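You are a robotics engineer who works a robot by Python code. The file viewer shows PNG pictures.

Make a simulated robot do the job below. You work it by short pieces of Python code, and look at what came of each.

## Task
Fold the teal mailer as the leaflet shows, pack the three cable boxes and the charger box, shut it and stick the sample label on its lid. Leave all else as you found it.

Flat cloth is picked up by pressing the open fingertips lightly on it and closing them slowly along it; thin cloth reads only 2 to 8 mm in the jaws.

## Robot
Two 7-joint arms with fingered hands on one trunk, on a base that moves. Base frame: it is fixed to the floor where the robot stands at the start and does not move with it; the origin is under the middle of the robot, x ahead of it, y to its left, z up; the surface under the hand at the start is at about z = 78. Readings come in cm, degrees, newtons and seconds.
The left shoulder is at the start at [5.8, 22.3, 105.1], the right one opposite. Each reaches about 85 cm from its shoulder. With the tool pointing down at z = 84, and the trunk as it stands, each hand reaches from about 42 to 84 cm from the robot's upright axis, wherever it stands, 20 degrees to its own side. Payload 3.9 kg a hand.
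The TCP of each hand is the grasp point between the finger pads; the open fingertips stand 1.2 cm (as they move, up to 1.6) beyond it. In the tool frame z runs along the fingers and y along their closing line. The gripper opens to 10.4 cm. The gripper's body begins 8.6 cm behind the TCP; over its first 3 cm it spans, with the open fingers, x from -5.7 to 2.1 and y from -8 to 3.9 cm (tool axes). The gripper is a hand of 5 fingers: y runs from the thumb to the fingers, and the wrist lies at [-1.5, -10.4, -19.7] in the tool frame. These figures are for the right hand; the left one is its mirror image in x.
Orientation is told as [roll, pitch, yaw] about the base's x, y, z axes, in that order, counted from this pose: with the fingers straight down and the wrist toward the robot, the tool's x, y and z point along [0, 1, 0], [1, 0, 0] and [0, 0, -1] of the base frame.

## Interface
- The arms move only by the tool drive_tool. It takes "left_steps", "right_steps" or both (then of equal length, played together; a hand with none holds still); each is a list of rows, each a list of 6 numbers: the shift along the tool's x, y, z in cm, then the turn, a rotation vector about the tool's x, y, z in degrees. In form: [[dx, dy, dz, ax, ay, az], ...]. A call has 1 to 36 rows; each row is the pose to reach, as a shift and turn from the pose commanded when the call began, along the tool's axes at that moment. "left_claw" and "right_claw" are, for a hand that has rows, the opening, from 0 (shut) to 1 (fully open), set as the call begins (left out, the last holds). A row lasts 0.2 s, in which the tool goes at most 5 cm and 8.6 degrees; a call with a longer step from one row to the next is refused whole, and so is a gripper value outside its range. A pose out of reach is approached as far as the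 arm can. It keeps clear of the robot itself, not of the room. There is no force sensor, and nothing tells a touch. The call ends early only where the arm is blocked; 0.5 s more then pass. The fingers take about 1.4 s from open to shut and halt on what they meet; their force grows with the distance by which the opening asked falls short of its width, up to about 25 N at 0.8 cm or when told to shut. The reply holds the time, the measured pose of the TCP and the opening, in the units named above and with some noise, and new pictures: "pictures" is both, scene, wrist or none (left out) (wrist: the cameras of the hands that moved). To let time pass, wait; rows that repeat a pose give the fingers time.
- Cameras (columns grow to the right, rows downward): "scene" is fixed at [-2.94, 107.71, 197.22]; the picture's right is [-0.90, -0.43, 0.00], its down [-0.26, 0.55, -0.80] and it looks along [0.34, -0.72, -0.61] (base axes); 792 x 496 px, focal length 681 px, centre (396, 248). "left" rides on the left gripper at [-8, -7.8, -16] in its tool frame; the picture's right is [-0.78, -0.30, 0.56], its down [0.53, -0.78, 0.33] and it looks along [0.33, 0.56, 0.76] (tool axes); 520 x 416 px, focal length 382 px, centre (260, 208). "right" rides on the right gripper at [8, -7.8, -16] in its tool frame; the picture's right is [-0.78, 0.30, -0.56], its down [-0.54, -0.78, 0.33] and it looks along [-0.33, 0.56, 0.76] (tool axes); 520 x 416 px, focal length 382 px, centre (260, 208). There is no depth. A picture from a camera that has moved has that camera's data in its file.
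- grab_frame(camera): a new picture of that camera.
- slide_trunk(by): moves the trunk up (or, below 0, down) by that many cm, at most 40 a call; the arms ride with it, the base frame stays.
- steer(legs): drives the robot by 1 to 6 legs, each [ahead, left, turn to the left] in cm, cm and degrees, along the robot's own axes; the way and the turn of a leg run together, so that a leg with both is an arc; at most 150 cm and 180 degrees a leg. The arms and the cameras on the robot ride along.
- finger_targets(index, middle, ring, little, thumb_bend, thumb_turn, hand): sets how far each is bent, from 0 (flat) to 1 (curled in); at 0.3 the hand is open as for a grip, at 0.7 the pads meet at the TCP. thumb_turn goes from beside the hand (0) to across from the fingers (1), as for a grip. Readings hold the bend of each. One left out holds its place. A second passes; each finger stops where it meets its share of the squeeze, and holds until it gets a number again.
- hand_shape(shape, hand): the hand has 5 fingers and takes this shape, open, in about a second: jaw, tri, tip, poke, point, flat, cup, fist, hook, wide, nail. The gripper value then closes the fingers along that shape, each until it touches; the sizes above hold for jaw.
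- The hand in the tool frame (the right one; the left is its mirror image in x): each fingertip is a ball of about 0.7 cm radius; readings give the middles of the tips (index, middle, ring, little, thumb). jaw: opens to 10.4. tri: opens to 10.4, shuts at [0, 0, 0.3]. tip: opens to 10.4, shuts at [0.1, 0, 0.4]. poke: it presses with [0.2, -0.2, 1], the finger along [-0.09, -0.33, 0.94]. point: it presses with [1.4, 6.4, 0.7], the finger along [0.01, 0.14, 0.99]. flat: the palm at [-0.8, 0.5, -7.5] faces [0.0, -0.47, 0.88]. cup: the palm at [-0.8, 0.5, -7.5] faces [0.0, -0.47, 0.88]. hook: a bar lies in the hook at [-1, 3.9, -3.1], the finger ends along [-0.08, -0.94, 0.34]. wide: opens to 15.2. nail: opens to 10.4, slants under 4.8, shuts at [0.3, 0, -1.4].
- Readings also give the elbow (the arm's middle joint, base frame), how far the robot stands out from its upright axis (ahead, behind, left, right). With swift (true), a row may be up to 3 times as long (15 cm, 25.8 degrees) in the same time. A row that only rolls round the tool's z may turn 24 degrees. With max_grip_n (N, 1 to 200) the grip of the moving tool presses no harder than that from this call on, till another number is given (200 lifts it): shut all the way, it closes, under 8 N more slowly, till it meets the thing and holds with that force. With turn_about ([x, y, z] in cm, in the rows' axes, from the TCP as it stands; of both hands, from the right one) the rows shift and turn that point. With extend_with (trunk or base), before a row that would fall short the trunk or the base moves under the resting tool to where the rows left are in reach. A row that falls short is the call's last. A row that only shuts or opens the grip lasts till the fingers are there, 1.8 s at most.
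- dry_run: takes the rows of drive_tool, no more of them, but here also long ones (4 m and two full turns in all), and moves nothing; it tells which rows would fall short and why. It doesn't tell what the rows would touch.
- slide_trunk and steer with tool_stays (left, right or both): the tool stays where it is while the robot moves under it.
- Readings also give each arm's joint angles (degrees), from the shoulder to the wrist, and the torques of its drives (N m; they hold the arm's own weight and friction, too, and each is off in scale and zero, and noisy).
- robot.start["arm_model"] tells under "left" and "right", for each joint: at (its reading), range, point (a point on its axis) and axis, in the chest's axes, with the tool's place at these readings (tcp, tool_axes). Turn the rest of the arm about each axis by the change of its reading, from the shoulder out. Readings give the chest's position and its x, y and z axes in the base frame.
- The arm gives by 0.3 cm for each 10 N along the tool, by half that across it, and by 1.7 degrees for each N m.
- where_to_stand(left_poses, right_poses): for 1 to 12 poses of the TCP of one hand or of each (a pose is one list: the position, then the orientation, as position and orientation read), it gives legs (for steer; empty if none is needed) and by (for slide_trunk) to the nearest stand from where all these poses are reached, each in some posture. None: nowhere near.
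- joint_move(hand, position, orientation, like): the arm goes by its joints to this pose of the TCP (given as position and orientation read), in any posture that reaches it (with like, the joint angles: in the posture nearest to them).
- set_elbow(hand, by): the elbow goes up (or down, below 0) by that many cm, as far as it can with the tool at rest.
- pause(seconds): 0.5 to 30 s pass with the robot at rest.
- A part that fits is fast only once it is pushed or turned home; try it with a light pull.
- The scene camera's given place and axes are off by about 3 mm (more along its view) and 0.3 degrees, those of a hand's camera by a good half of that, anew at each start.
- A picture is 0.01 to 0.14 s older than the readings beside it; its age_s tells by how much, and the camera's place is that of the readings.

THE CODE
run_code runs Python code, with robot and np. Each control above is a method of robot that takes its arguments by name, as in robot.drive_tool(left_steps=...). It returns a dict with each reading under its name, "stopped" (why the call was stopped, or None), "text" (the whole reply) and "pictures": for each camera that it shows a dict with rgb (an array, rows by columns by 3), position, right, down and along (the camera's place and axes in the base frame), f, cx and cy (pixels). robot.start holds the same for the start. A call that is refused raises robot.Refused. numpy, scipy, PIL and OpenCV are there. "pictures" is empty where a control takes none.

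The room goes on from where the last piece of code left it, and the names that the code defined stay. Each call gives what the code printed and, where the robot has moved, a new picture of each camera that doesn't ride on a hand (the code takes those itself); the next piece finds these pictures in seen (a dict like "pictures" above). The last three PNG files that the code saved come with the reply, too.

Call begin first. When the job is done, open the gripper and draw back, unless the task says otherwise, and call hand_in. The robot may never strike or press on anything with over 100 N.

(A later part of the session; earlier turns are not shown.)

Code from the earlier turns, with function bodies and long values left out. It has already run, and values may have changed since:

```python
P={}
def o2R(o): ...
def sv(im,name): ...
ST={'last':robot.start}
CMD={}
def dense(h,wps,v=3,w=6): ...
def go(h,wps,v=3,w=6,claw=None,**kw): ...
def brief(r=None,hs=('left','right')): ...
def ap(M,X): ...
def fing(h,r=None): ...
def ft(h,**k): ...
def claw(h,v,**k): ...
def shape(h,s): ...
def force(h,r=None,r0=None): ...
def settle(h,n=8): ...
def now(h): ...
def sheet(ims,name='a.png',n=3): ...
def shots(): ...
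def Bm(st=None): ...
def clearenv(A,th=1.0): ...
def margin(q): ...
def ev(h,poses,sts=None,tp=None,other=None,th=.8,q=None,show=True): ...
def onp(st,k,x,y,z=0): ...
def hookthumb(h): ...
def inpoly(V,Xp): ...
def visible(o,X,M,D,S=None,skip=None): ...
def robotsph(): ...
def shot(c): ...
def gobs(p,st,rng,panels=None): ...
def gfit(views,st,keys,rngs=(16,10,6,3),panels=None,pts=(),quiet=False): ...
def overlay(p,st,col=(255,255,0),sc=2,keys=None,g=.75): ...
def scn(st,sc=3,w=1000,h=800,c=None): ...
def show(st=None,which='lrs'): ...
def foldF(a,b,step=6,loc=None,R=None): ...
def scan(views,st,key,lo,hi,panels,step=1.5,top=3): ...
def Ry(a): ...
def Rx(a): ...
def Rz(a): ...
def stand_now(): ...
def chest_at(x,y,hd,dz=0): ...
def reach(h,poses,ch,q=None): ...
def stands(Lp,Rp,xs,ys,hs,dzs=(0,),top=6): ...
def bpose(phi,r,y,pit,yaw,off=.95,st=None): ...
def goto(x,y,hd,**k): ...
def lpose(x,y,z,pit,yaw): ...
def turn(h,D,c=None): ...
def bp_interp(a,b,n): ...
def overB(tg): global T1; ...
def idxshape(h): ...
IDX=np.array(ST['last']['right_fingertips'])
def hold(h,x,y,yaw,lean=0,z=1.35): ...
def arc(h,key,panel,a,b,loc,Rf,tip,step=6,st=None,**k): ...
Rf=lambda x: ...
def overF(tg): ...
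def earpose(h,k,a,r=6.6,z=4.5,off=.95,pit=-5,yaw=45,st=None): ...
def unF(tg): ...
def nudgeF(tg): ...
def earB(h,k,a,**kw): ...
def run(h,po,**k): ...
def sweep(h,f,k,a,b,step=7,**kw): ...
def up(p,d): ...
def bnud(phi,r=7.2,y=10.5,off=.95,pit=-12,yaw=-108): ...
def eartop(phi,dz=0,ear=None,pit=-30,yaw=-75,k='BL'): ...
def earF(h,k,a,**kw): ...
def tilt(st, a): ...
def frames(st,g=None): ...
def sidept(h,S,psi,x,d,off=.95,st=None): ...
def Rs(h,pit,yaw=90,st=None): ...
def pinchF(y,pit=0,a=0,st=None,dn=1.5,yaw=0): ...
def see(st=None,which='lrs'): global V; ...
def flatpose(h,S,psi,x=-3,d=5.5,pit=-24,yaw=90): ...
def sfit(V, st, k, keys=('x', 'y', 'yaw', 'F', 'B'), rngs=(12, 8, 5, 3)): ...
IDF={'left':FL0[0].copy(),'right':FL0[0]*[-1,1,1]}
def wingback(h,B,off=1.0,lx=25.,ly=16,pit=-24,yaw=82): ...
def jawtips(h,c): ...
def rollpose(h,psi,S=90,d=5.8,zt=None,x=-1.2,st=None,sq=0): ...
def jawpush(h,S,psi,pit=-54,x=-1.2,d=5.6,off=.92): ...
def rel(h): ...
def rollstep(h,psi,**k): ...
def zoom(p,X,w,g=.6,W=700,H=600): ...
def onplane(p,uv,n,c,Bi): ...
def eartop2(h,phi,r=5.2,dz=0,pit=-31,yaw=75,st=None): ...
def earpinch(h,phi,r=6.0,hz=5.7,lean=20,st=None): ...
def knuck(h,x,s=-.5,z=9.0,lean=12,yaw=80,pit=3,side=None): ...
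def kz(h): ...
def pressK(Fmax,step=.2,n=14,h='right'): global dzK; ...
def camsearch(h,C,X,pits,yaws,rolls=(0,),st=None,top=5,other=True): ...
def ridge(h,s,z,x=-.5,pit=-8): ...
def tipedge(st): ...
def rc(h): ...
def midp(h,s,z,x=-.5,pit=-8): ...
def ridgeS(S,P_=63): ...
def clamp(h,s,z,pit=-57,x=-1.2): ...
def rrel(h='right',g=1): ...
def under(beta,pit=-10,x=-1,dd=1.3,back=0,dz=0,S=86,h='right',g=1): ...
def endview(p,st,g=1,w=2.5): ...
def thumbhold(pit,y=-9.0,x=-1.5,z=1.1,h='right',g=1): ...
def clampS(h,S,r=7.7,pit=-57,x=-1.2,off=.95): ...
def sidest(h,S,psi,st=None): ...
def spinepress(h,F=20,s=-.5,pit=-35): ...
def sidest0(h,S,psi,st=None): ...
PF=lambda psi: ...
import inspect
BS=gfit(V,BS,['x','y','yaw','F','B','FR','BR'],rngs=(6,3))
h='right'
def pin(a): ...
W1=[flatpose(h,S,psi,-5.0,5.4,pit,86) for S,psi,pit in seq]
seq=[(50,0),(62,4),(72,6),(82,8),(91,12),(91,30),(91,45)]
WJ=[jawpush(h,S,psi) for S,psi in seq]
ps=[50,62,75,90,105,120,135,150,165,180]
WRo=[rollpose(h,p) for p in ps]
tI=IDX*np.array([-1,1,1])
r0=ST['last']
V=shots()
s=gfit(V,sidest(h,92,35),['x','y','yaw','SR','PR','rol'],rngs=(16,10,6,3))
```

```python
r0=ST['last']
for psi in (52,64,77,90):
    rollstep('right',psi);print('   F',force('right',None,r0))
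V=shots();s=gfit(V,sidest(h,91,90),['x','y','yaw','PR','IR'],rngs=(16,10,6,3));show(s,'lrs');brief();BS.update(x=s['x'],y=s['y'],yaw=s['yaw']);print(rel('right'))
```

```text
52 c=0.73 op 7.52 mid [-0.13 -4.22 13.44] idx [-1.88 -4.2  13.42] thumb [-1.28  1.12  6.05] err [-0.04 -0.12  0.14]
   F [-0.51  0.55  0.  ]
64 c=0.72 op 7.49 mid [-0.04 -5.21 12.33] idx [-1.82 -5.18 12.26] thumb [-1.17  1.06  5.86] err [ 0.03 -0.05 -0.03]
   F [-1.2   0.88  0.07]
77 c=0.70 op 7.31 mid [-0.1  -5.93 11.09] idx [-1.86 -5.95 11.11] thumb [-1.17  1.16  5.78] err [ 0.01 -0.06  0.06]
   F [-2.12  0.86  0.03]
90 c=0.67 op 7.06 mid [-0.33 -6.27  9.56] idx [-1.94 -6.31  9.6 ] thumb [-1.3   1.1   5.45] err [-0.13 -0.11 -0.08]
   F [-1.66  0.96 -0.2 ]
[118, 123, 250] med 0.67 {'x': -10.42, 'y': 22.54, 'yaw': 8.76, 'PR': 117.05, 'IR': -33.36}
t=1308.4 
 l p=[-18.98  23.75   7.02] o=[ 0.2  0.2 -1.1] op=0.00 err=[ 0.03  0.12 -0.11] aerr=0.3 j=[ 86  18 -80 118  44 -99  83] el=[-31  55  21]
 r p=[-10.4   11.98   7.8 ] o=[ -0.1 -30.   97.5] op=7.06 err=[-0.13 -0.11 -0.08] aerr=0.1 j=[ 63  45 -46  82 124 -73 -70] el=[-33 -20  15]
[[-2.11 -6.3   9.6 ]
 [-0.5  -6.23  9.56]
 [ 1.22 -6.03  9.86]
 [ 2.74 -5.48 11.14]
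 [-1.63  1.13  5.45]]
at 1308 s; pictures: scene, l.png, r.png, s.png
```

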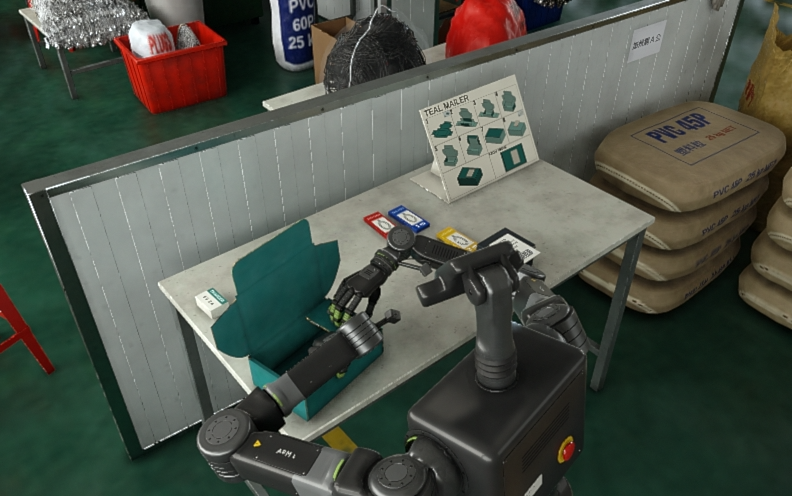

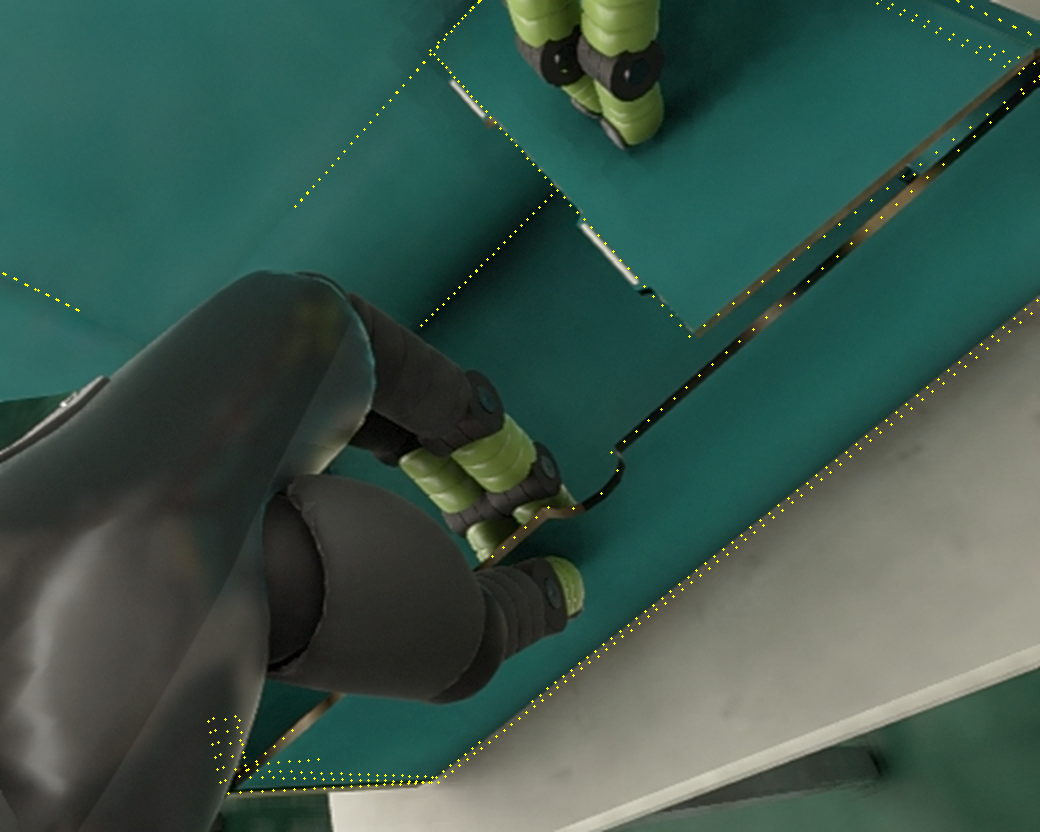

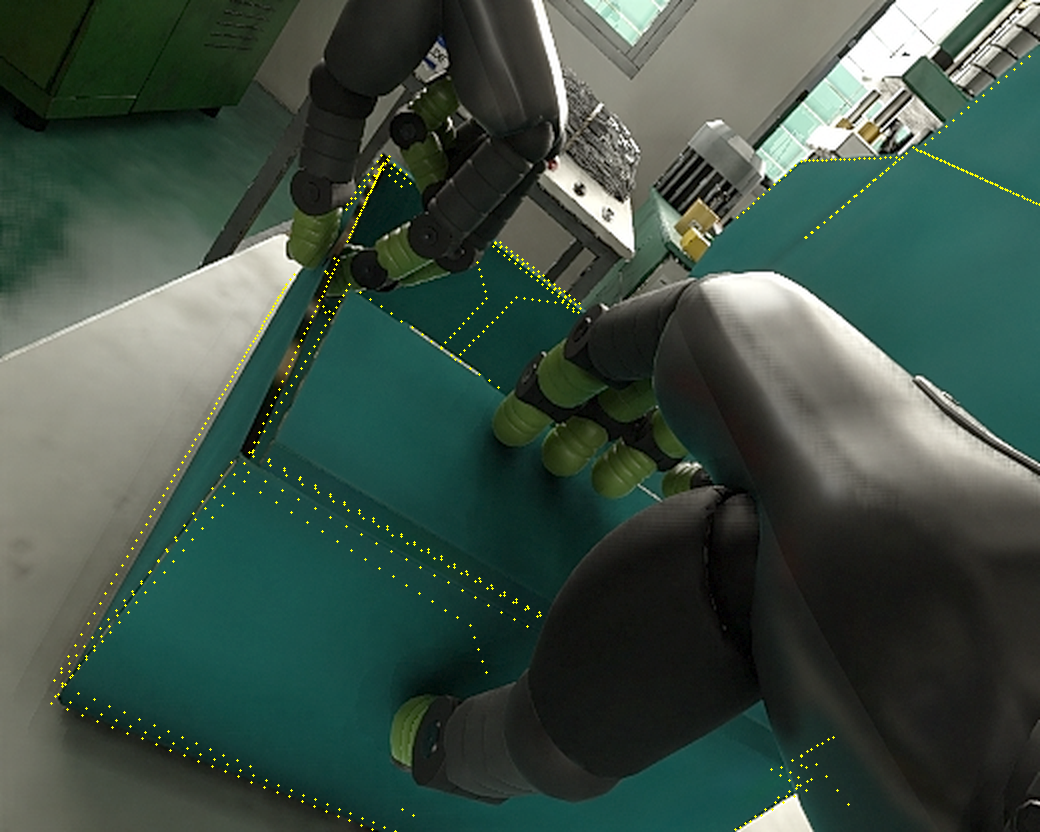

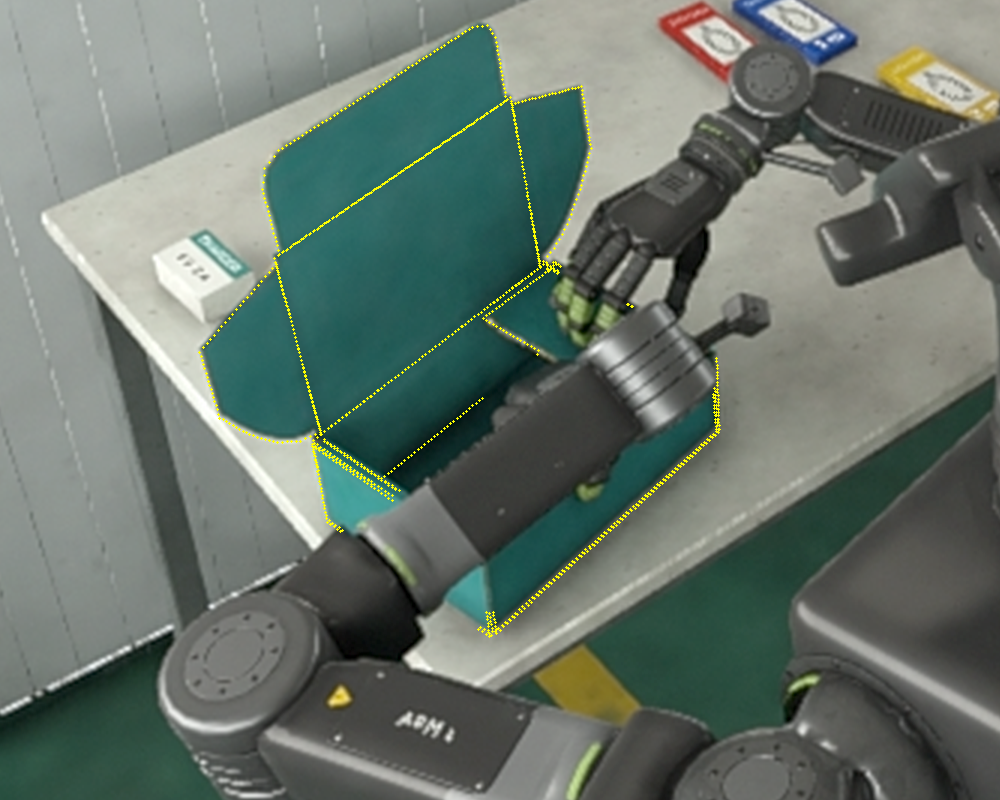

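```python
claw('left',.35);settle('left',3)
go('left',[up(CMD['left'],[-.3,0,4]),up(CMD['left'],[-1,2,9])],v=1.5)
V=shots();s=gfit(V,sidest(h,91,88),['x','y','yaw','F','B'],rngs=(10,6,3));BS.update(x=s['x'],y=s['y'],yaw=s['yaw'],F=s['F'],B=s['B']);print(rel('right'))
Xf=ap(Bm(),[-8.25,-12.4,8.4]);Xb=ap(Bm(),[8.25,-12.4,8.4])
sheet([zoom(P['right'],Xf,5),zoom(P['left'],Xf,6),zoom(P['left'],Xb,8),zoom(P['scene'],Xb,14)],n=2);show(s,'l')
```

```text
[103, 132, 273] med 0.47 {'x': -10.45, 'y': 22.48, 'yaw': 8.95, 'F': 93.15, 'B': 86.21}
[[-2.09 -6.35  9.57]
 [-0.48 -6.28  9.53]
 [ 1.23 -6.07  9.84]
 [ 2.76 -5.52 11.12]
 [-1.64  1.07  5.42]]
at 1313 s; pictures: scene, a.png, l.png
```

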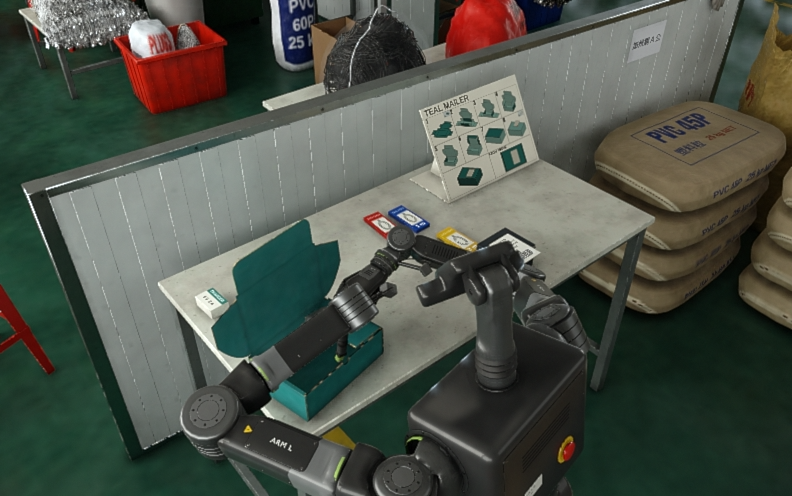

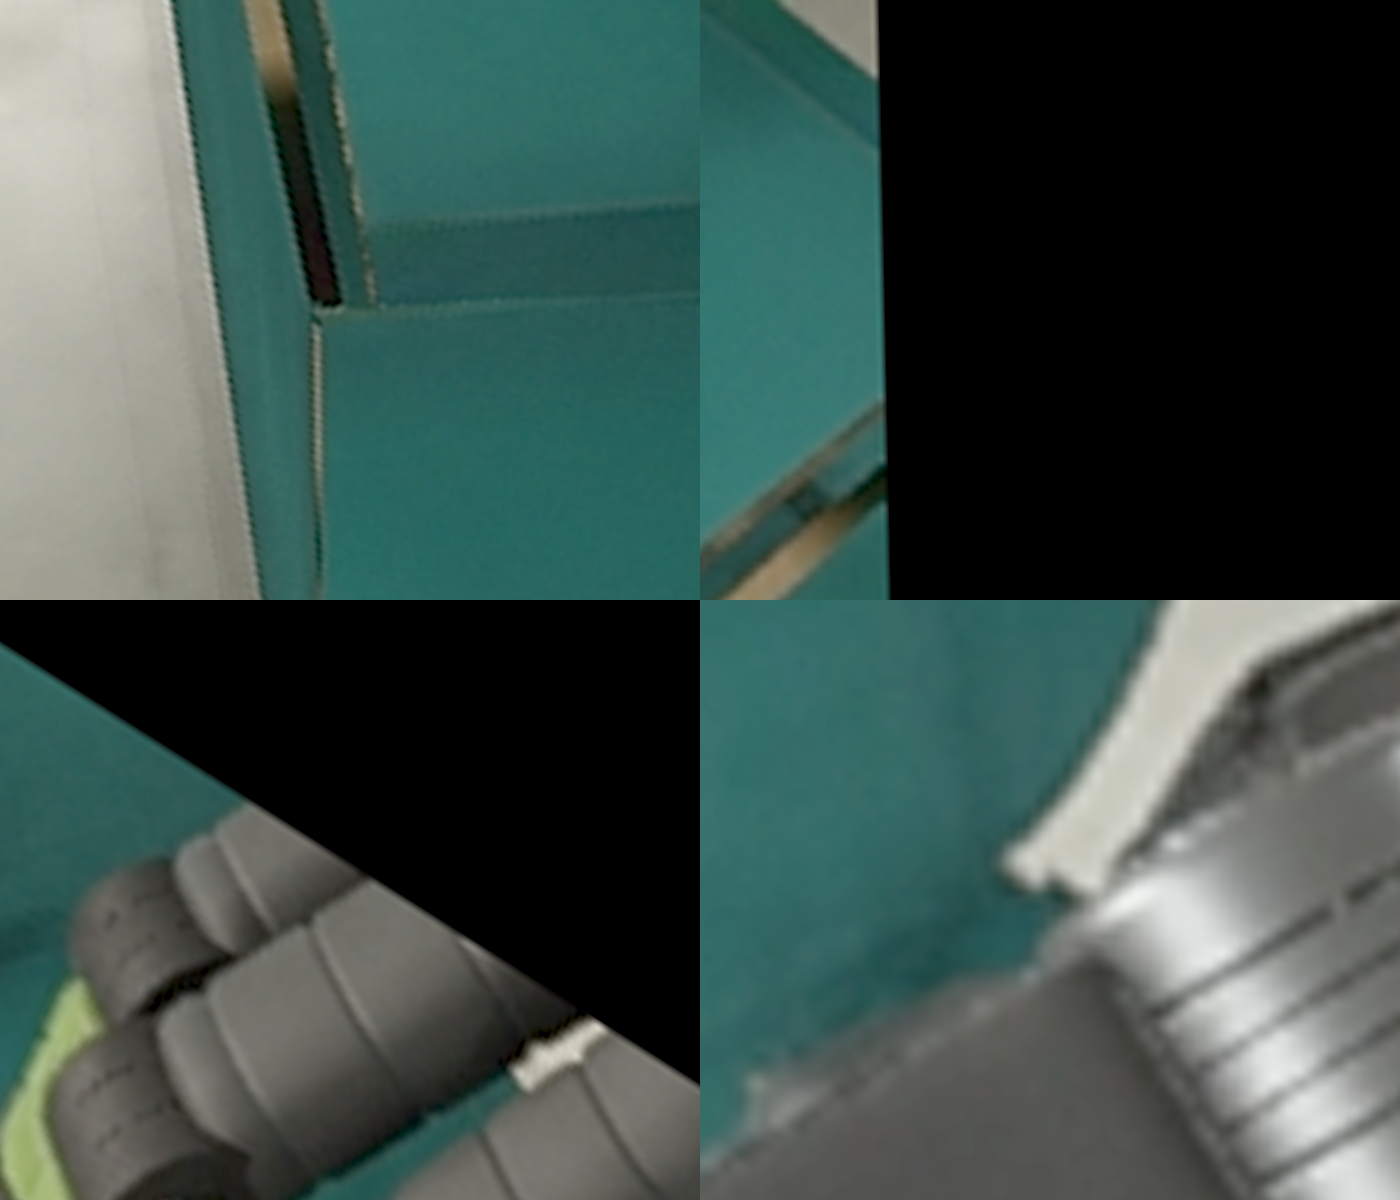

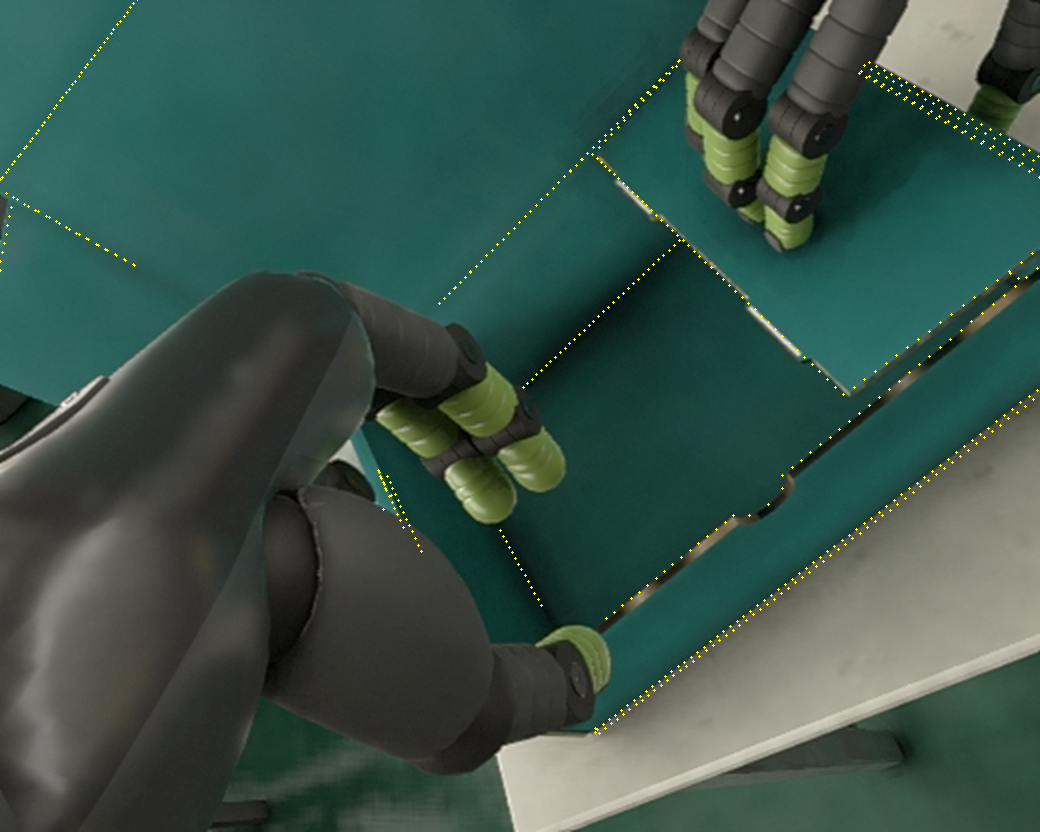

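```python
go('left',[up(CMD['left'],[-2,6,6])],v=2)
idxshape('left')
tI=np.array(ST['last']['left_fingertips']);IDF['left']=tI[0].copy()
Wb=wingback('left',82,lx=25,ly=14.5,pit=-18,yaw=72)
pathL=[up(Wb,Rz(BS['yaw'])@np.array([-12,8,6])),up(Wb,Rz(BS['yaw'])@np.array([0,8,2])),Wb,wingback('left',86,lx=25,ly=14.5,pit=-18,yaw=72),wingback('left',89,lx=25,ly=14.5,pit=-18,yaw=72)]
D=dense('left',pathL,v=4,w=12)
ev('left',D,sidest(h,91,88),other=now('right'))
```

```text
left fingers op 6.95 bend [0.19, 0.93, 0.95, 0.96, 1.0, 1.0] tips [[-0.94, 7.27, -0.37], [0.87, -0.41, -4.69], [2.43, -0.67, -5.53], [3.65, -0.82, -6.18], [-0.59, -0.34, -4.06]]
  0 [108  43 -72 127  74 -88  65] e=0.0 |   (18.6, 'indextip', 'index')
  1 [102  53 -68 126  76 -77  47] e=0.0 |   (20.5, 'indextip', 'index')
  2 [ 95  60 -63 122  84 -68  27] e=0.0 |   (22.5, 'indextip', 'index')
  3 [ 87  64 -57 116  95 -63   3] e=0.0 |   (24.7, 'indextip', 'index')
  4 [ 80  65 -50 107 107 -65 -20] e=0.0 |   (27.1, 'indextip', 'index')
  5 [ 74  62 -42  96 116 -73 -40] e=0.0 |   (29.7, 'indextip', 'index')
  6 [ 74  56 -40  89 112 -77 -42] e=0.0 |   (29.6, 'indextip', 'middle')
  7 [ 74  51 -39  81 109 -79 -46] e=0.0 |   (29.6, 'indextip', 'ring')
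  8 [ 76  46 -38  72 106 -81 -50] e=0.0 |   (30.0, 'indextip', 'ring')
  9 [ 78  40 -38  62 102 -83 -55] e=0.0 |   (30.6, 'indextip', 'littletip')
  10 [ 77  38 -38  65 100 -81 -52] e=0.0 |   (28.0, 'indextip', 'littletip')
  11 [ 76  36 -38  67  99 -79 -50] e=0.0 | WL/index:0.3-  (25.4, 'indextip', 'littletip')
  12 [ 75  34 -39  69  97 -77 -48] e=0.0 | WL/palm:0.2+ WL/index:-0.5-  (22.8, 'indextip', 'littletip')
  13 [ 74  36 -38  73  97 -76 -45] e=0.0 | WL/middle:0.3- WL/palm:0.7+ WL/index:-0.7+ WL/indextip:-0.0-  (22.5, 'indextip', 'littletip')
  14 [ 73  37 -38  75  97 -76 -44] e=0.0 | WL/middle:-0.4- WL/index:-0.7+ WL/indextip:-0.7+  (22.2, 'indextip', 'littletip')
at 1325 s; pictures: scene
```

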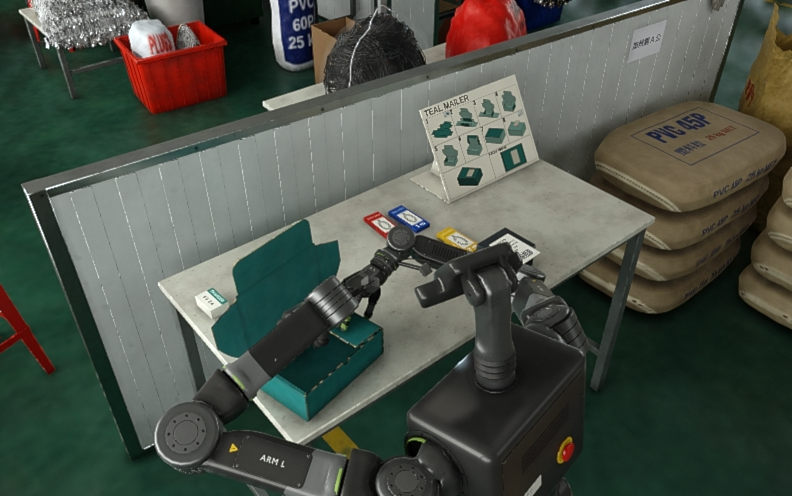

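```python
settle('left');fing('left')
tI=np.array(ST['last']['left_fingertips']);IDF['left']=tI[0].copy()
for yw in (84,90,95):
  for ly in (13.5,):
    print(yw,ly)
    Ws=[wingback('left',B,lx=25,ly=ly,pit=-18,yaw=yw) for B in (81,86,89)]
    ev('left',[up(Ws[0],Rz(BS['yaw'])@np.array([0,7,0]))]+Ws,[BS,BS,BS,dict(BS,B=89)],q=np.array([76,46,-38,72,106,-81,-50.]))
```

```text
left fingers op 6.97 bend [0.19, 0.93, 0.95, 0.96, 1.0, 1.0] tips [[-0.94, 7.27, -0.37], [0.87, -0.41, -4.69], [2.43, -0.67, -5.53], [3.65, -0.82, -6.18], [-0.59, -0.34, -4.06]]
84 13.5
  0 [ 85  30 -39  40 102 -93 -73] e=0.0 |   
  1 [ 82  25 -39  48  99 -88 -65] e=0.0 | WL/palm:0.6- WL/index:0.6-  
  2 [ 80  28 -39  55 100 -87 -62] e=0.0 | WL/palm:0.0+ WL/index:-0.6- WL/indextip:0.1-  
  3 [ 79  29 -39  58 101 -87 -60] e=0.0 | WL/palm:0.1- WL/index:-0.5- WL/indextip:0.1-  
90 13.5
  0 [  93   22  -39   19   97 -101  -87] e=0.0 |   
  1 [ 88  19 -37  33  96 -95 -76] e=0.0 |   
  2 [ 84  23 -37  43  98 -94 -71] e=0.0 | WL/palm:0.2- WL/index:-0.2- WL/indextip:0.2-  
  3 [ 83  25 -37  47  99 -93 -68] e=0.0 | WL/palm:0.3- WL/index:-0.0- WL/indextip:0.2-  
95 13.5
  0 [  99   16  -40    3   94 -105  -98] e=1.5 |   
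  1 [  97   11  -32    7   87 -100  -92] e=0.2 |   
  2 [  89   16  -31   28   91 -101  -81] e=0.0 | WL/palm:0.5- WL/index:0.1- WL/indextip:0.2-  
  3 [  86   19  -33   35   94 -100  -77] e=0.0 | WL/palm:0.7- WL/index:0.2- WL/indextip:0.2-
at 1325 s; pictures: scene
```

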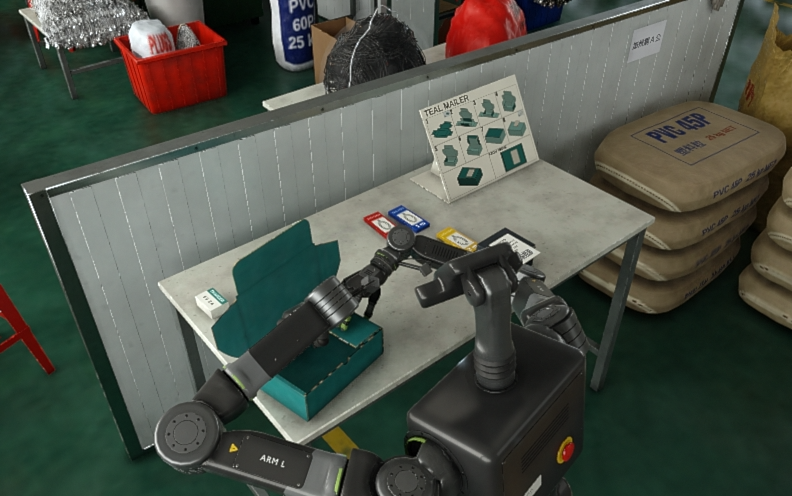

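```python
ft('left',index=0);settle('left');fing('left')
tI=np.array(ST['last']['left_fingertips']);IDF['left']=tI[0].copy()
wb=lambda B,ly=15.0: wingback('left',B,lx=25,ly=ly,pit=-20,yaw=85)
Wb=wb(81)
pathL=[up(Wb,Rz(BS['yaw'])@np.array([-12,8,6])),up(Wb,Rz(BS['yaw'])@np.array([-1,6.5,1])),Wb,wb(85)]
D=dense('left',pathL,v=4,w=12)
ev('left',D,sidest(h,91,88),other=now('right'))
```

```text
left fingers op 8.58 bend [0.0, 0.93, 0.95, 0.96, 1.0, 1.0] tips [[-1.21, 9.67, -2.32], [0.87, -0.41, -4.69], [2.43, -0.67, -5.53], [3.65, -0.82, -6.18], [-0.59, -0.34, -4.06]]
  0 [107  43 -72 126  73 -88  65] e=0.0 |   (18.5, 'indextip', 'middle')
  1 [101  53 -68 126  76 -76  47] e=0.0 |   (19.7, 'indextip', 'middle')
  2 [ 93  60 -63 122  84 -67  25] e=0.0 |   (21.2, 'indextip', 'middle')
  3 [ 86  63 -57 115  96 -63   1] e=0.0 |   (23.0, 'indextip', 'middle')
  4 [ 78  63 -50 105 108 -65 -22] e=0.0 |   (25.1, 'indextip', 'middle')
  5 [ 73  60 -43  93 116 -75 -42] e=0.0 |   (27.5, 'indextip', 'index')
  6 [ 72  54 -38  79 119 -88 -59] e=0.0 |   (30.1, 'indextip', 'index')
  7 [ 73  49 -37  72 115 -90 -62] e=0.0 |   (29.6, 'indextip', 'middle')
  8 [ 75  43 -37  63 111 -92 -66] e=0.0 |   (29.2, 'indextip', 'ring')
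  9 [ 78  38 -37  52 107 -94 -71] e=0.0 |   (29.1, 'indextip', 'ring')
  10 [ 82  31 -36  38 102 -96 -78] e=0.0 |   (29.3, 'indextip', 'littletip')
  11 [ 81  28 -35  41 100 -93 -75] e=0.0 |   (26.3, 'indextip', 'littletip')
  12 [ 80  26 -34  42  98 -91 -73] e=0.0 |   (23.4, 'indextip', 'littletip')
  13 [ 78  28 -34  48  99 -90 -70] e=0.0 | WL/index:0.2- WL/indextip:0.5-  (23.0, 'indextip', 'littletip')
at 1329 s; pictures: scene
```

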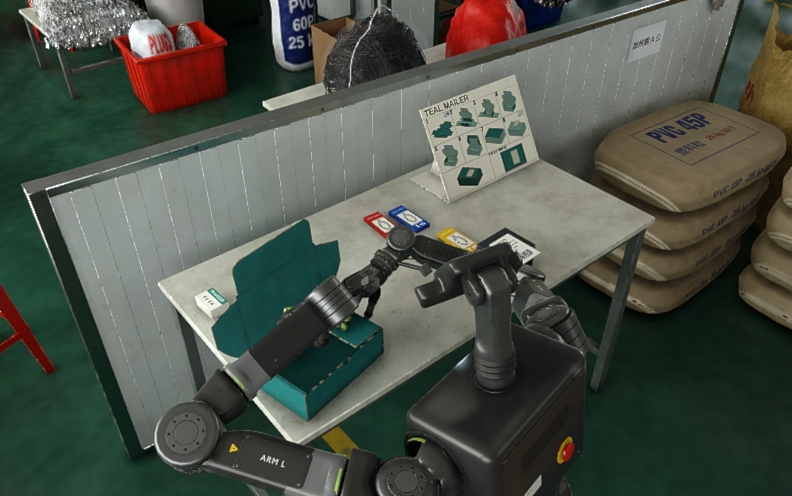

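```python
go('left',pathL,v=2.5,w=7)
go('left',[wb(88),wb(91)],v=.3)
V=shots();s=gfit(V,dict(sidest(h,91,88),B=88,Lid=0,WL=4),['x','y','yaw','F','B','Lid','WL'],rngs=(10,6,3));show(s,'lrs');brief()
```

```text
[199, 138, 384] med 0.52 {'x': -10.67, 'y': 22.39, 'yaw': 10.97, 'F': 91.06, 'B': 85.29, 'Lid': 1.57, 'WL': 2.54}
t=1336.3 
 l p=[-4.03 47.24 11.1 ] o=[ -0.2 -20.1 -76.1] op=8.61 err=[ 0.21  0.13 -0.04] aerr=0.2 j=[ 83  37 -58  56 120 -80 -70] el=[-37  65  22]
 r p=[-10.34  12.06   8.  ] o=[ -0.2 -30.1  97.6] op=7.07 err=[-0.06 -0.03  0.12] aerr=0.3 j=[ 63  45 -46  82 124 -73 -70] el=[-33 -21  15]
at 1336 s; pictures: scene, l.png, r.png, s.png
```

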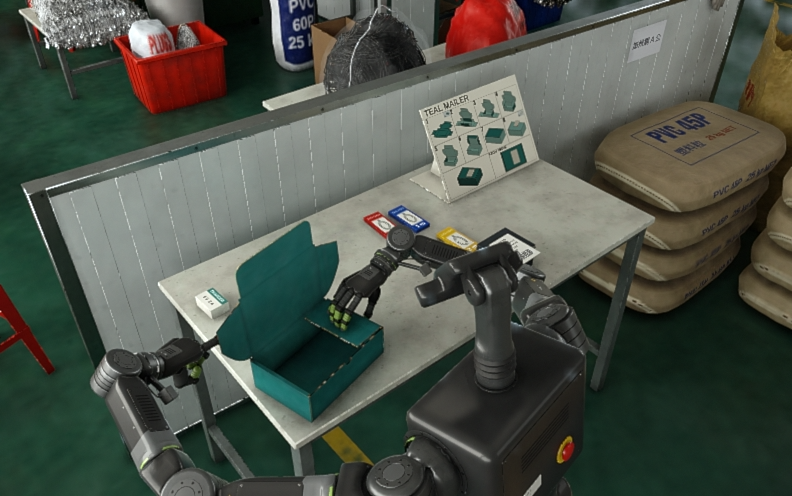

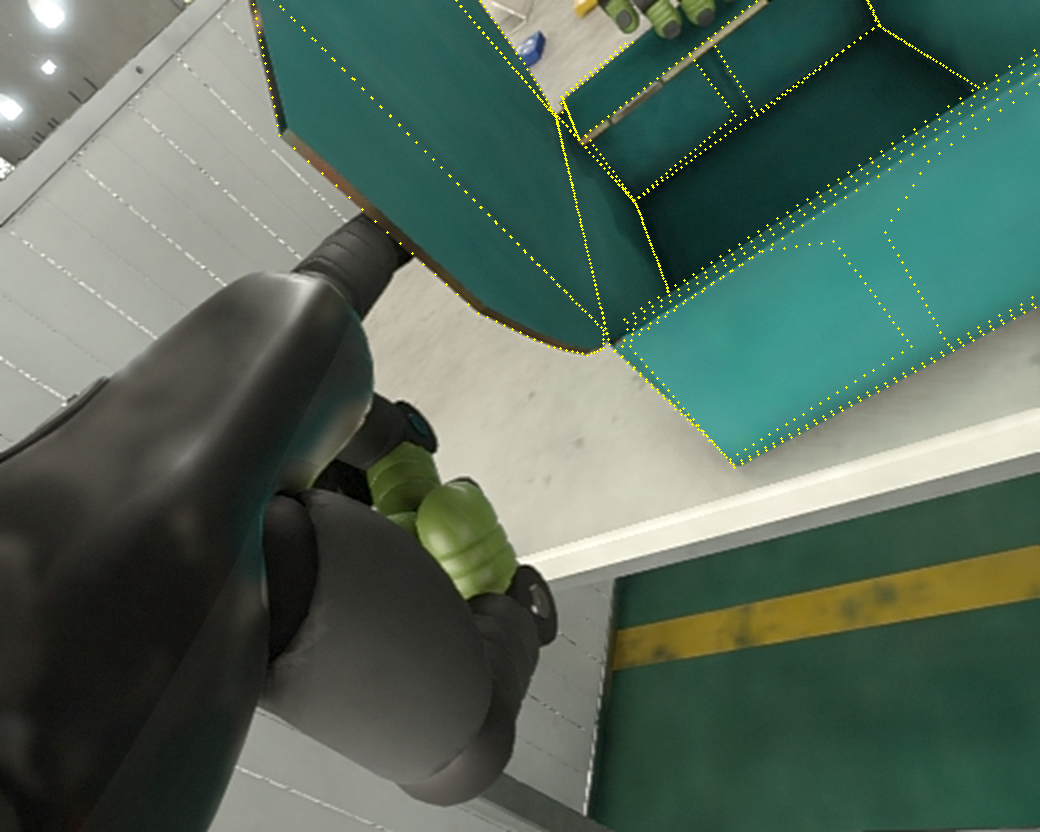

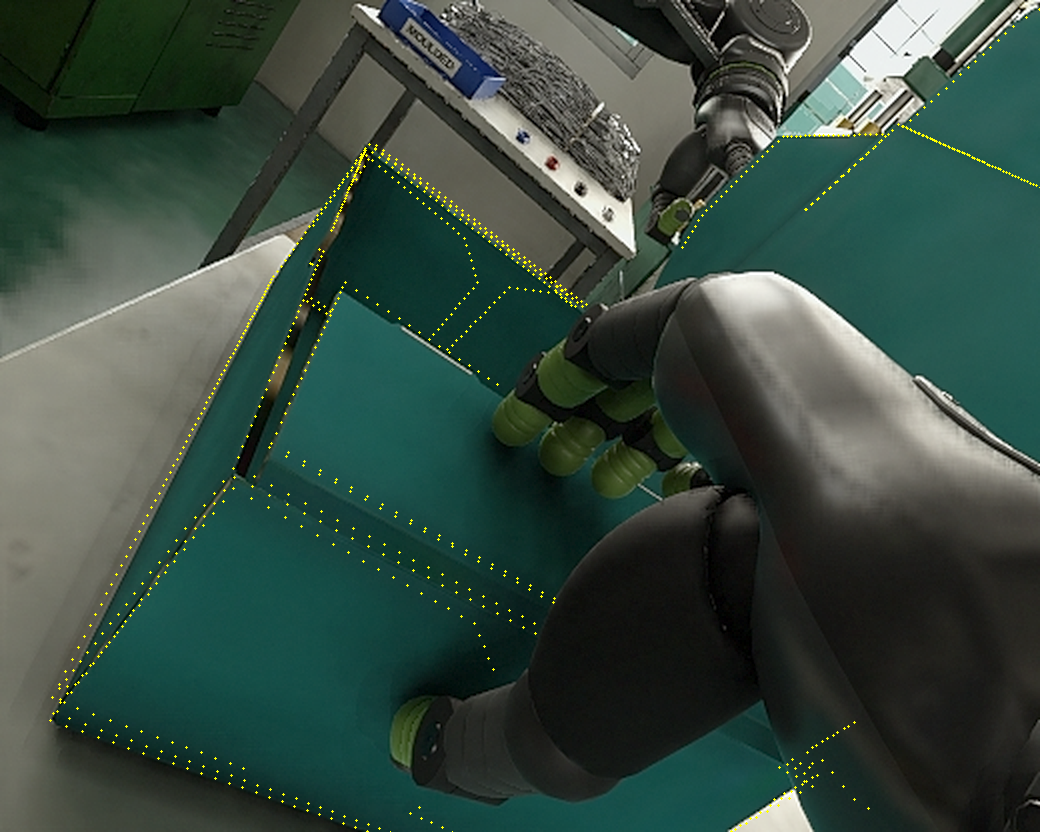

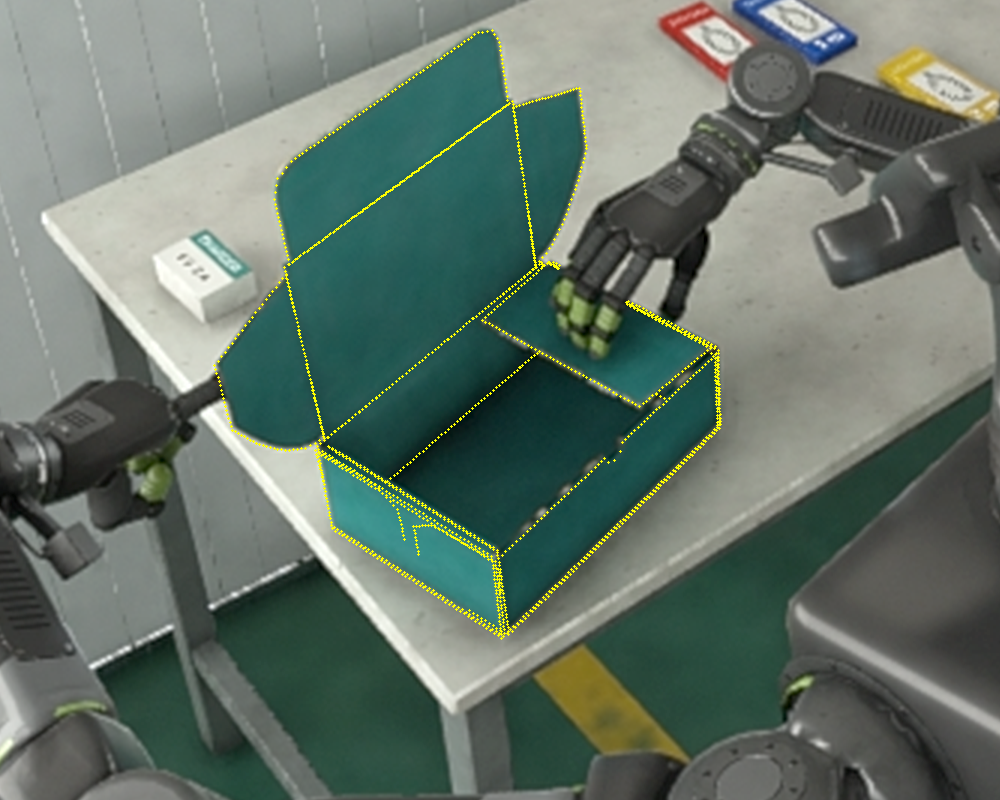

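```python
BS.update(x=s['x'],y=s['y'],yaw=s['yaw'],F=s['F'],B=s['B'],Lid=s['Lid'],WL=s['WL'])
def chk(psi,keys=('x','y','yaw','B','Lid')):
    global V,s
    V=shots();s=gfit(V,sidest('right',90.5,psi),list(keys),rngs=(8,5,3));BS.update({k:s[k] for k in keys if k in ('x','y','yaw','B','Lid','WL')})
    Xf=ap(Bm(),[-8.25,-12.4,8.4]);Xe=ap(Bm(),[0,-12,3.5])
    return [zoom(P['right'],Xf,4,W=600,H=500),zoom(P['left'],Xe,20,g=.45,W=800,H=500)]
ims=[np.hstack(chk(88))]
r0=ST['last']
for psi in (100,110):
    rollstep('right',psi);print('   F',force('right',None,r0));ims.append(np.hstack(chk(psi)))
sv(np.vstack(ims),'a.png')
```

```text
[199, 141, 387] med 0.63 {'x': -10.68, 'y': 22.39, 'yaw': 10.97, 'B': 85.22, 'Lid': 1.62}
100 c=0.64 op 6.94 mid [-0.23 -6.47  8.72] idx [-1.99 -6.55  8.74] thumb [-1.43  1.09  5.45] err [-0.19 -0.06  0.17]
   F [-0.18 -0.88  0.44]
[193, 130, 390] med 0.51 {'x': -10.76, 'y': 22.95, 'yaw': 11.38, 'B': 84.9, 'Lid': 1.73}
110 c=0.60 op 6.43 mid [-0.21 -6.5   7.64] idx [-1.91 -6.45  7.73] thumb [-1.22  0.96  5.41] err [-0.09  0.03  0.24]
   F [-0.61 -0.43  0.48]
[193, 147, 384] med 0.65 {'x': -10.81, 'y': 23.01, 'yaw': 11.45, 'B': 84.74, 'Lid': 1.81}
at 1339 s; pictures: scene, a.png
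```

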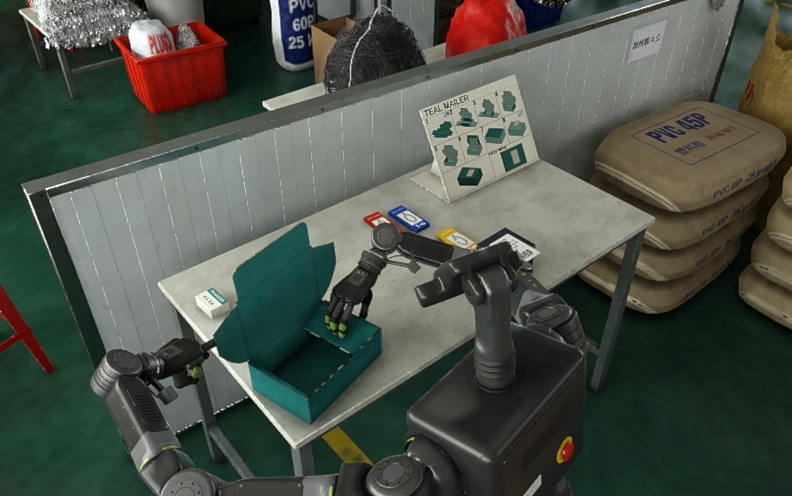

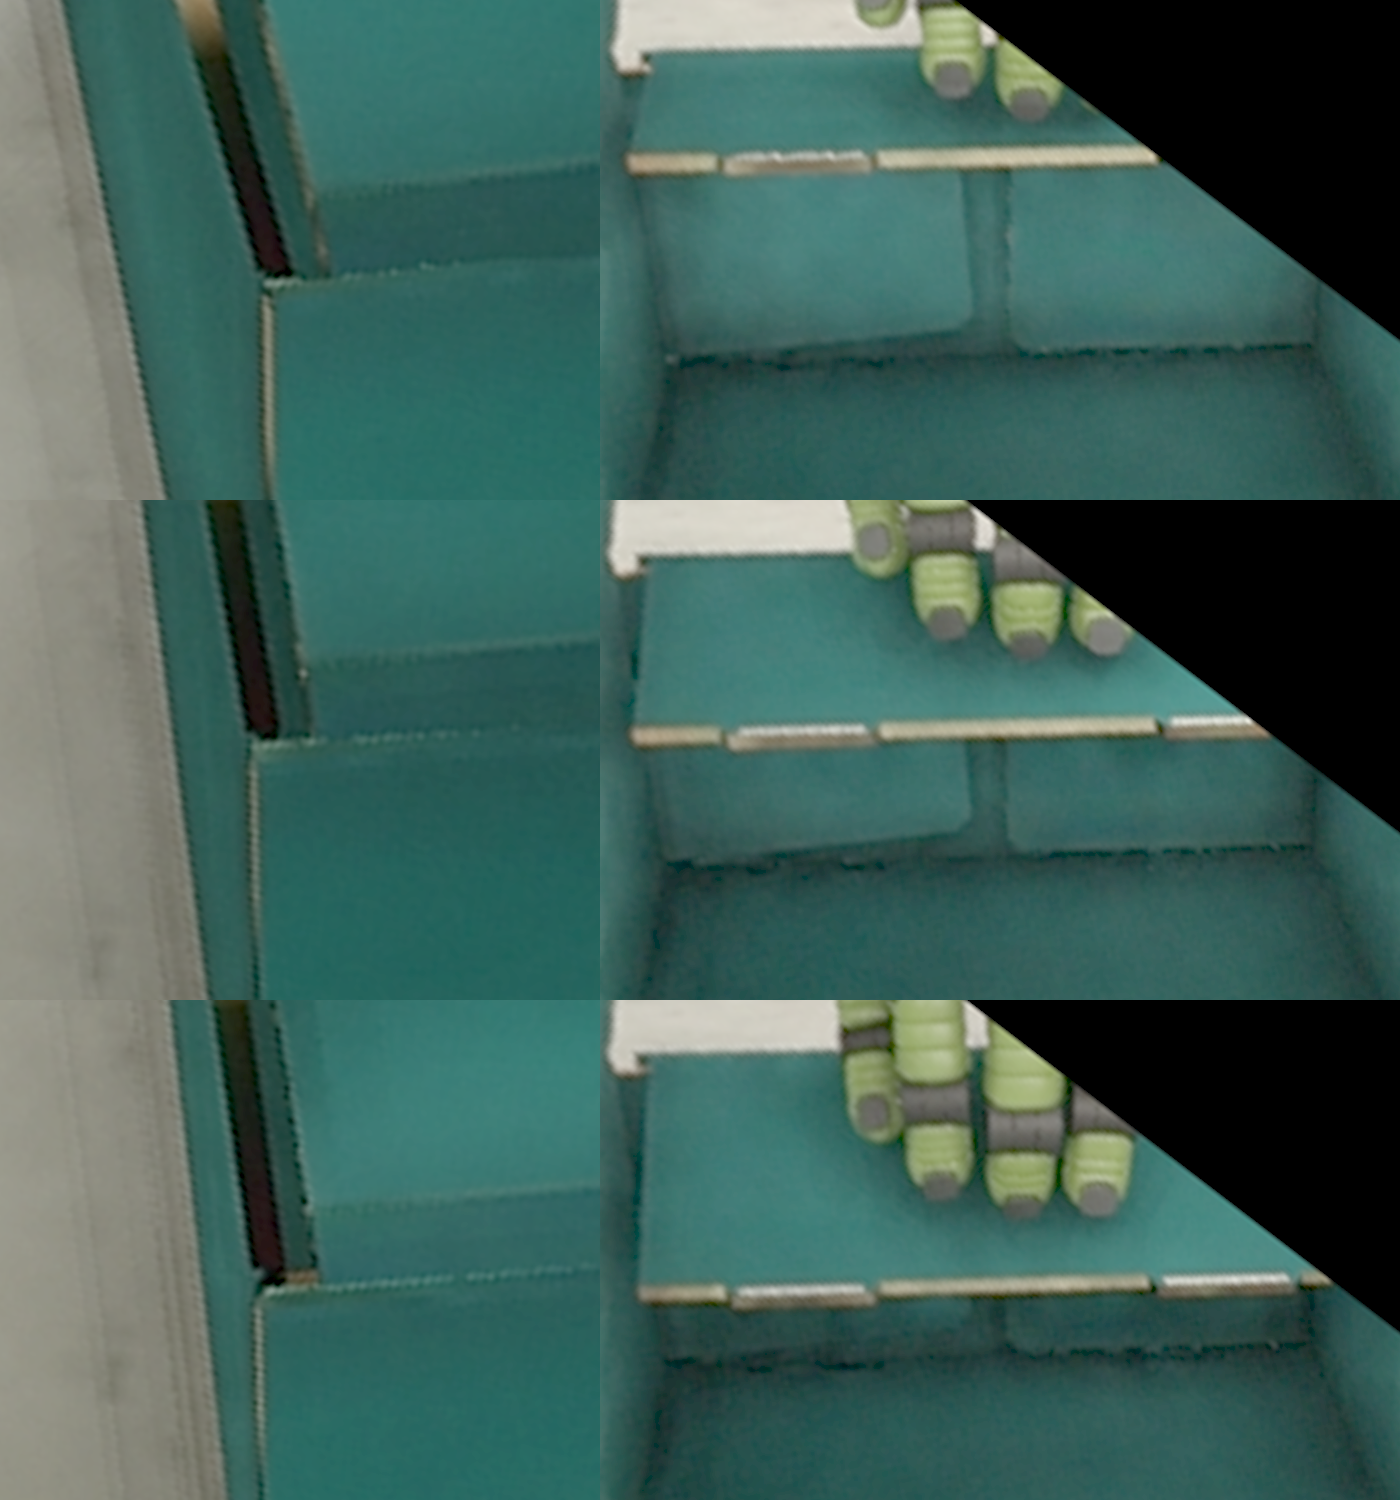

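```python
Xf=ap(Bm(),[-8.25,-12.4,8.4])
for Cl in ([-24,-8,14],[-22,-2,16],[-25,-12,16]):
    C=ap(Bm(),Cl);print(Cl,C)
    out=camsearch('left',C,Xf,range(-60,21,15),range(-90,61,15),rolls=(-30,0,30),st=sidest('right',90,110),top=3)
```

```text
[-24, -8, 14] [-32.74  10.4   14.  ]
(23.6, 30, -45, -30, array([453., 201.]), np.float64(6.0), array([-14.5,  17.1,  12.5]), array([ 43.,   1., -65., 118., -38., -79.,  31.]), array([-42.,  44.,   1.]), array([-36.,  20.,  18.]))
(18.9, 30, -60, -45, array([449., 363.]), np.float64(4.1), array([-13.4,  12.2,  15.8]), array([ 30.,  -4., -54., 115., -40., -44.,  27.]), array([-48.,  41.,  -2.]), array([-34.,  21.,  16.]))
(16.2, 0, -60, -15, array([408., 323.]), np.float64(3.5), array([-13.5,  13.5,  12.8]), array([ 22.,  -7., -50., 114., -46., -43.,  40.]), array([-52.,  39.,  -3.]), array([-35.,  21.,  14.]))
[-22, -2, 16] [-31.98  16.68  16.  ]
(26.1, 30, -45, -60, array([449., 270.]), np.float64(5.0), array([-12.8,  13.3,  14.5]), array([ 51.,  11., -58., 118.,  -2., -51.,  21.]), array([-39.,  51.,   5.]), array([-30.,  26.,  20.]))
(25.3, 0, -60, -30, array([474., 336.]), np.float64(4.8), array([-12.6,  14.7,  14.8]), array([ 29.,   2., -44., 118., -12., -37.,  25.]), array([-48.,  45.,  -2.]), array([-31.,  27.,  16.]))
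(8.7, -30, -60, 0, array([466., 365.]), np.float64(4.5), array([-12.6,  15.6,  13.8]), array([ 12., -14., -31., 117.,  -0., -27.,   4.]), array([-56.,  35.,  -3.]), array([-32.,  27.,  13.]))
[-25, -12, 16] [-32.93   6.29  16.  ]
(17.1, 30, -45, -30, array([429., 305.]), np.float64(4.2), array([-14.7,  13. ,  14.5]), array([ 49.,  -6., -69., 113., -38., -85.,  33.]), array([-39.,  41.,   4.]), array([-36.,  16.,  20.]))
(12.8, 0, -60, 0, array([439., 360.]), np.float64(3.9), array([-15.2,  14.3,  14.8]), array([ 27., -10., -61., 112., -64., -65.,  50.]), array([-49.,  38.,  -2.]), array([-37.,  16.,  16.]))
(11.9, 0, -45, 15, array([468., 205.]), np.float64(6.1), array([-18.7,  18.4,  10.2]), array([ 29., -11., -66., 114., -63., -93.,  49.]), array([-48.,  37.,  -2.]), array([-40.,  14.,  17.]))
at 1339 s; pictures: none, as the robot has not moved
```

```python
for Cl in ([-25,-4,20],[-24,-8,19],[-21,-5,18]):
    C=ap(Bm(),Cl);print(Cl,C)
    out=camsearch('left',C,Xf,range(-50,1,10),range(-80,1,10),rolls=(0,15,30),st=sidest('right',90,110),top=4)
```

```text
[-25, -4, 20] [-34.52  14.13  20.  ]
(30.7, 30, -10, -70, array([313., 263.]), np.float64(1.7), array([-17.3,  10.4,  11.6]), array([ 88.,   8., -81., 111.,  37., -70.,  22.]), array([-29.,  50.,  22.]), array([-30.,  20.,  27.]))
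(30.4, 30, 0, -60, array([276., 175.]), np.float64(3.2), array([-17.7,  14.8,  10.1]), array([ 94.,   7., -86., 112.,  43., -80.,  29.]), array([-28.,  50.,  25.]), array([-30.,  20.,  28.]))
(29.6, 30, -10, -60, array([321., 206.]), np.float64(3.4), array([-16.9,  13.5,  11.6]), array([ 88.,   9., -82., 114.,  33., -78.,  31.]), array([-29.,  51.,  22.]), array([-31.,  21.,  27.]))
(29.1, 30, -10, -80, array([310., 323.]), np.float64(0.8), array([-18.2,   7.5,  11.6]), array([ 87.,   6., -81., 108.,  42., -62.,  13.]), array([-29.,  49.,  22.]), array([-29.,  19.,  27.]))
[-24, -8, 19] [-32.74  10.4   19.  ]
(26.2, 15, -40, -30, array([420., 294.]), np.float64(4.1), array([-14.2,  13.4,  13.8]), array([ 57.,   3., -67., 118., -14., -81.,  43.]), array([-36.,  47.,   7.]), array([-34.,  20.,  22.]))
(26.1, 30, -40, -50, array([452., 350.]), np.float64(4.3), array([-13.4,  10.6,  16.5]), array([ 63.,   3., -68., 115.,  -8., -73.,  33.]), array([-34.,  47.,   9.]), array([-32.,  20.,  23.]))
(23.8, 15, -50, -30, array([466., 362.]), np.float64(4.5), array([-13.6,  13. ,  16.4]), array([ 48.,   1., -62., 118., -25., -71.,  39.]), array([-39.,  45.,   3.]), array([-34.,  21.,  21.]))
(23.6, 15, -40, -20, array([467., 250.]), np.float64(5.6), array([-15. ,  16.6,  13.8]), array([ 55.,   2., -68., 120., -22., -91.,  43.]), array([-37.,  46.,   6.]), array([-35.,  20.,  22.]))
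[-21, -5, 18] [-30.4   13.94  18.  ]
at 1339 s; pictures: none, as the robot has not moved
```

```python
VW=(np.array([-19.,14.5,12.]),o2R([30,-10,-60]))
Rb=Rz(BS['yaw']);c=CMD['left']
pathL=[up(c,Rb@np.array([2,0,0])),up(c,Rb@np.array([2,7,1])),up(c,Rb@np.array([-12,7,6])),(np.array([-22.,32,18]),o2R([10,-10,-60])),up(VW,[-1,3,3]),VW]
D=dense('left',pathL,v=4,w=12)
ev('left',D,sidest(h,91,110),other=now('right'))
```

```text
0 [ 82  31 -47  47 110 -85 -72] e=0.0 |   (22.3, 'indextip', 'ring')
  1 [ 81  32 -41  44 106 -91 -74] e=0.0 |   (25.5, 'indextip', 'ring')
  2 [ 82  32 -37  39 103 -96 -77] e=0.0 |   (28.8, 'indextip', 'ring')
  3 [ 76  39 -34  57 107 -94 -68] e=0.0 |   (28.0, 'indextip', 'ring')
  4 [ 71  45 -33  70 110 -91 -62] e=0.0 |   (27.6, 'indextip', 'ring')
  5 [ 67  50 -32  80 113 -89 -56] e=0.0 |   (27.7, 'indextip', 'ring')
  6 [ 64  55 -29  90 117 -87 -52] e=0.0 |   (27.9, 'indextip', 'index')
  7 [ 63  56 -31  99 113 -80 -44] e=0.0 |   (24.9, 'indextip', 'index')
  8 [ 65  57 -34 107 108 -75 -35] e=0.0 |   (21.9, 'indextip', 'index')
  9 [ 68  56 -38 114 101 -70 -25] e=0.0 |   (19.1, 'indextip', 'index')
  10 [ 73  54 -44 120  93 -68 -14] e=0.0 |   (16.5, 'indextip', 'index')
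  11 [ 79  51 -51 125  85 -68  -1] e=0.0 |   (14.3, 'indextip', 'index')
  12 [ 85  47 -58 129  77 -69  11] e=0.0 |   (12.1, 'indextip', 'palm')
  13 [ 89  40 -65 130  66 -70  19] e=0.0 |   (9.1, 'indextip', 'palm')
  14 [ 92  33 -71 130  56 -73  26] e=0.0 |   (6.7, 'indextip', 'palm')
  15 [ 95  24 -77 128  47 -76  32] e=0.0 |   (5.7, 'indextip', 'palm')
  16 [ 96  16 -82 125  40 -80  36] e=0.0 |   (5.4, 'indextip', 'palm')
  17 [ 95  13 -84 122  37 -79  37] e=0.0 |   (5.0, 'indextip', 'palm')
  18 [ 93  11 -85 120  34 -78  37] e=0.0 |   (4.8, 'indextip', 'thumb')
at 1339 s; pictures: none, as the robot has not moved
```

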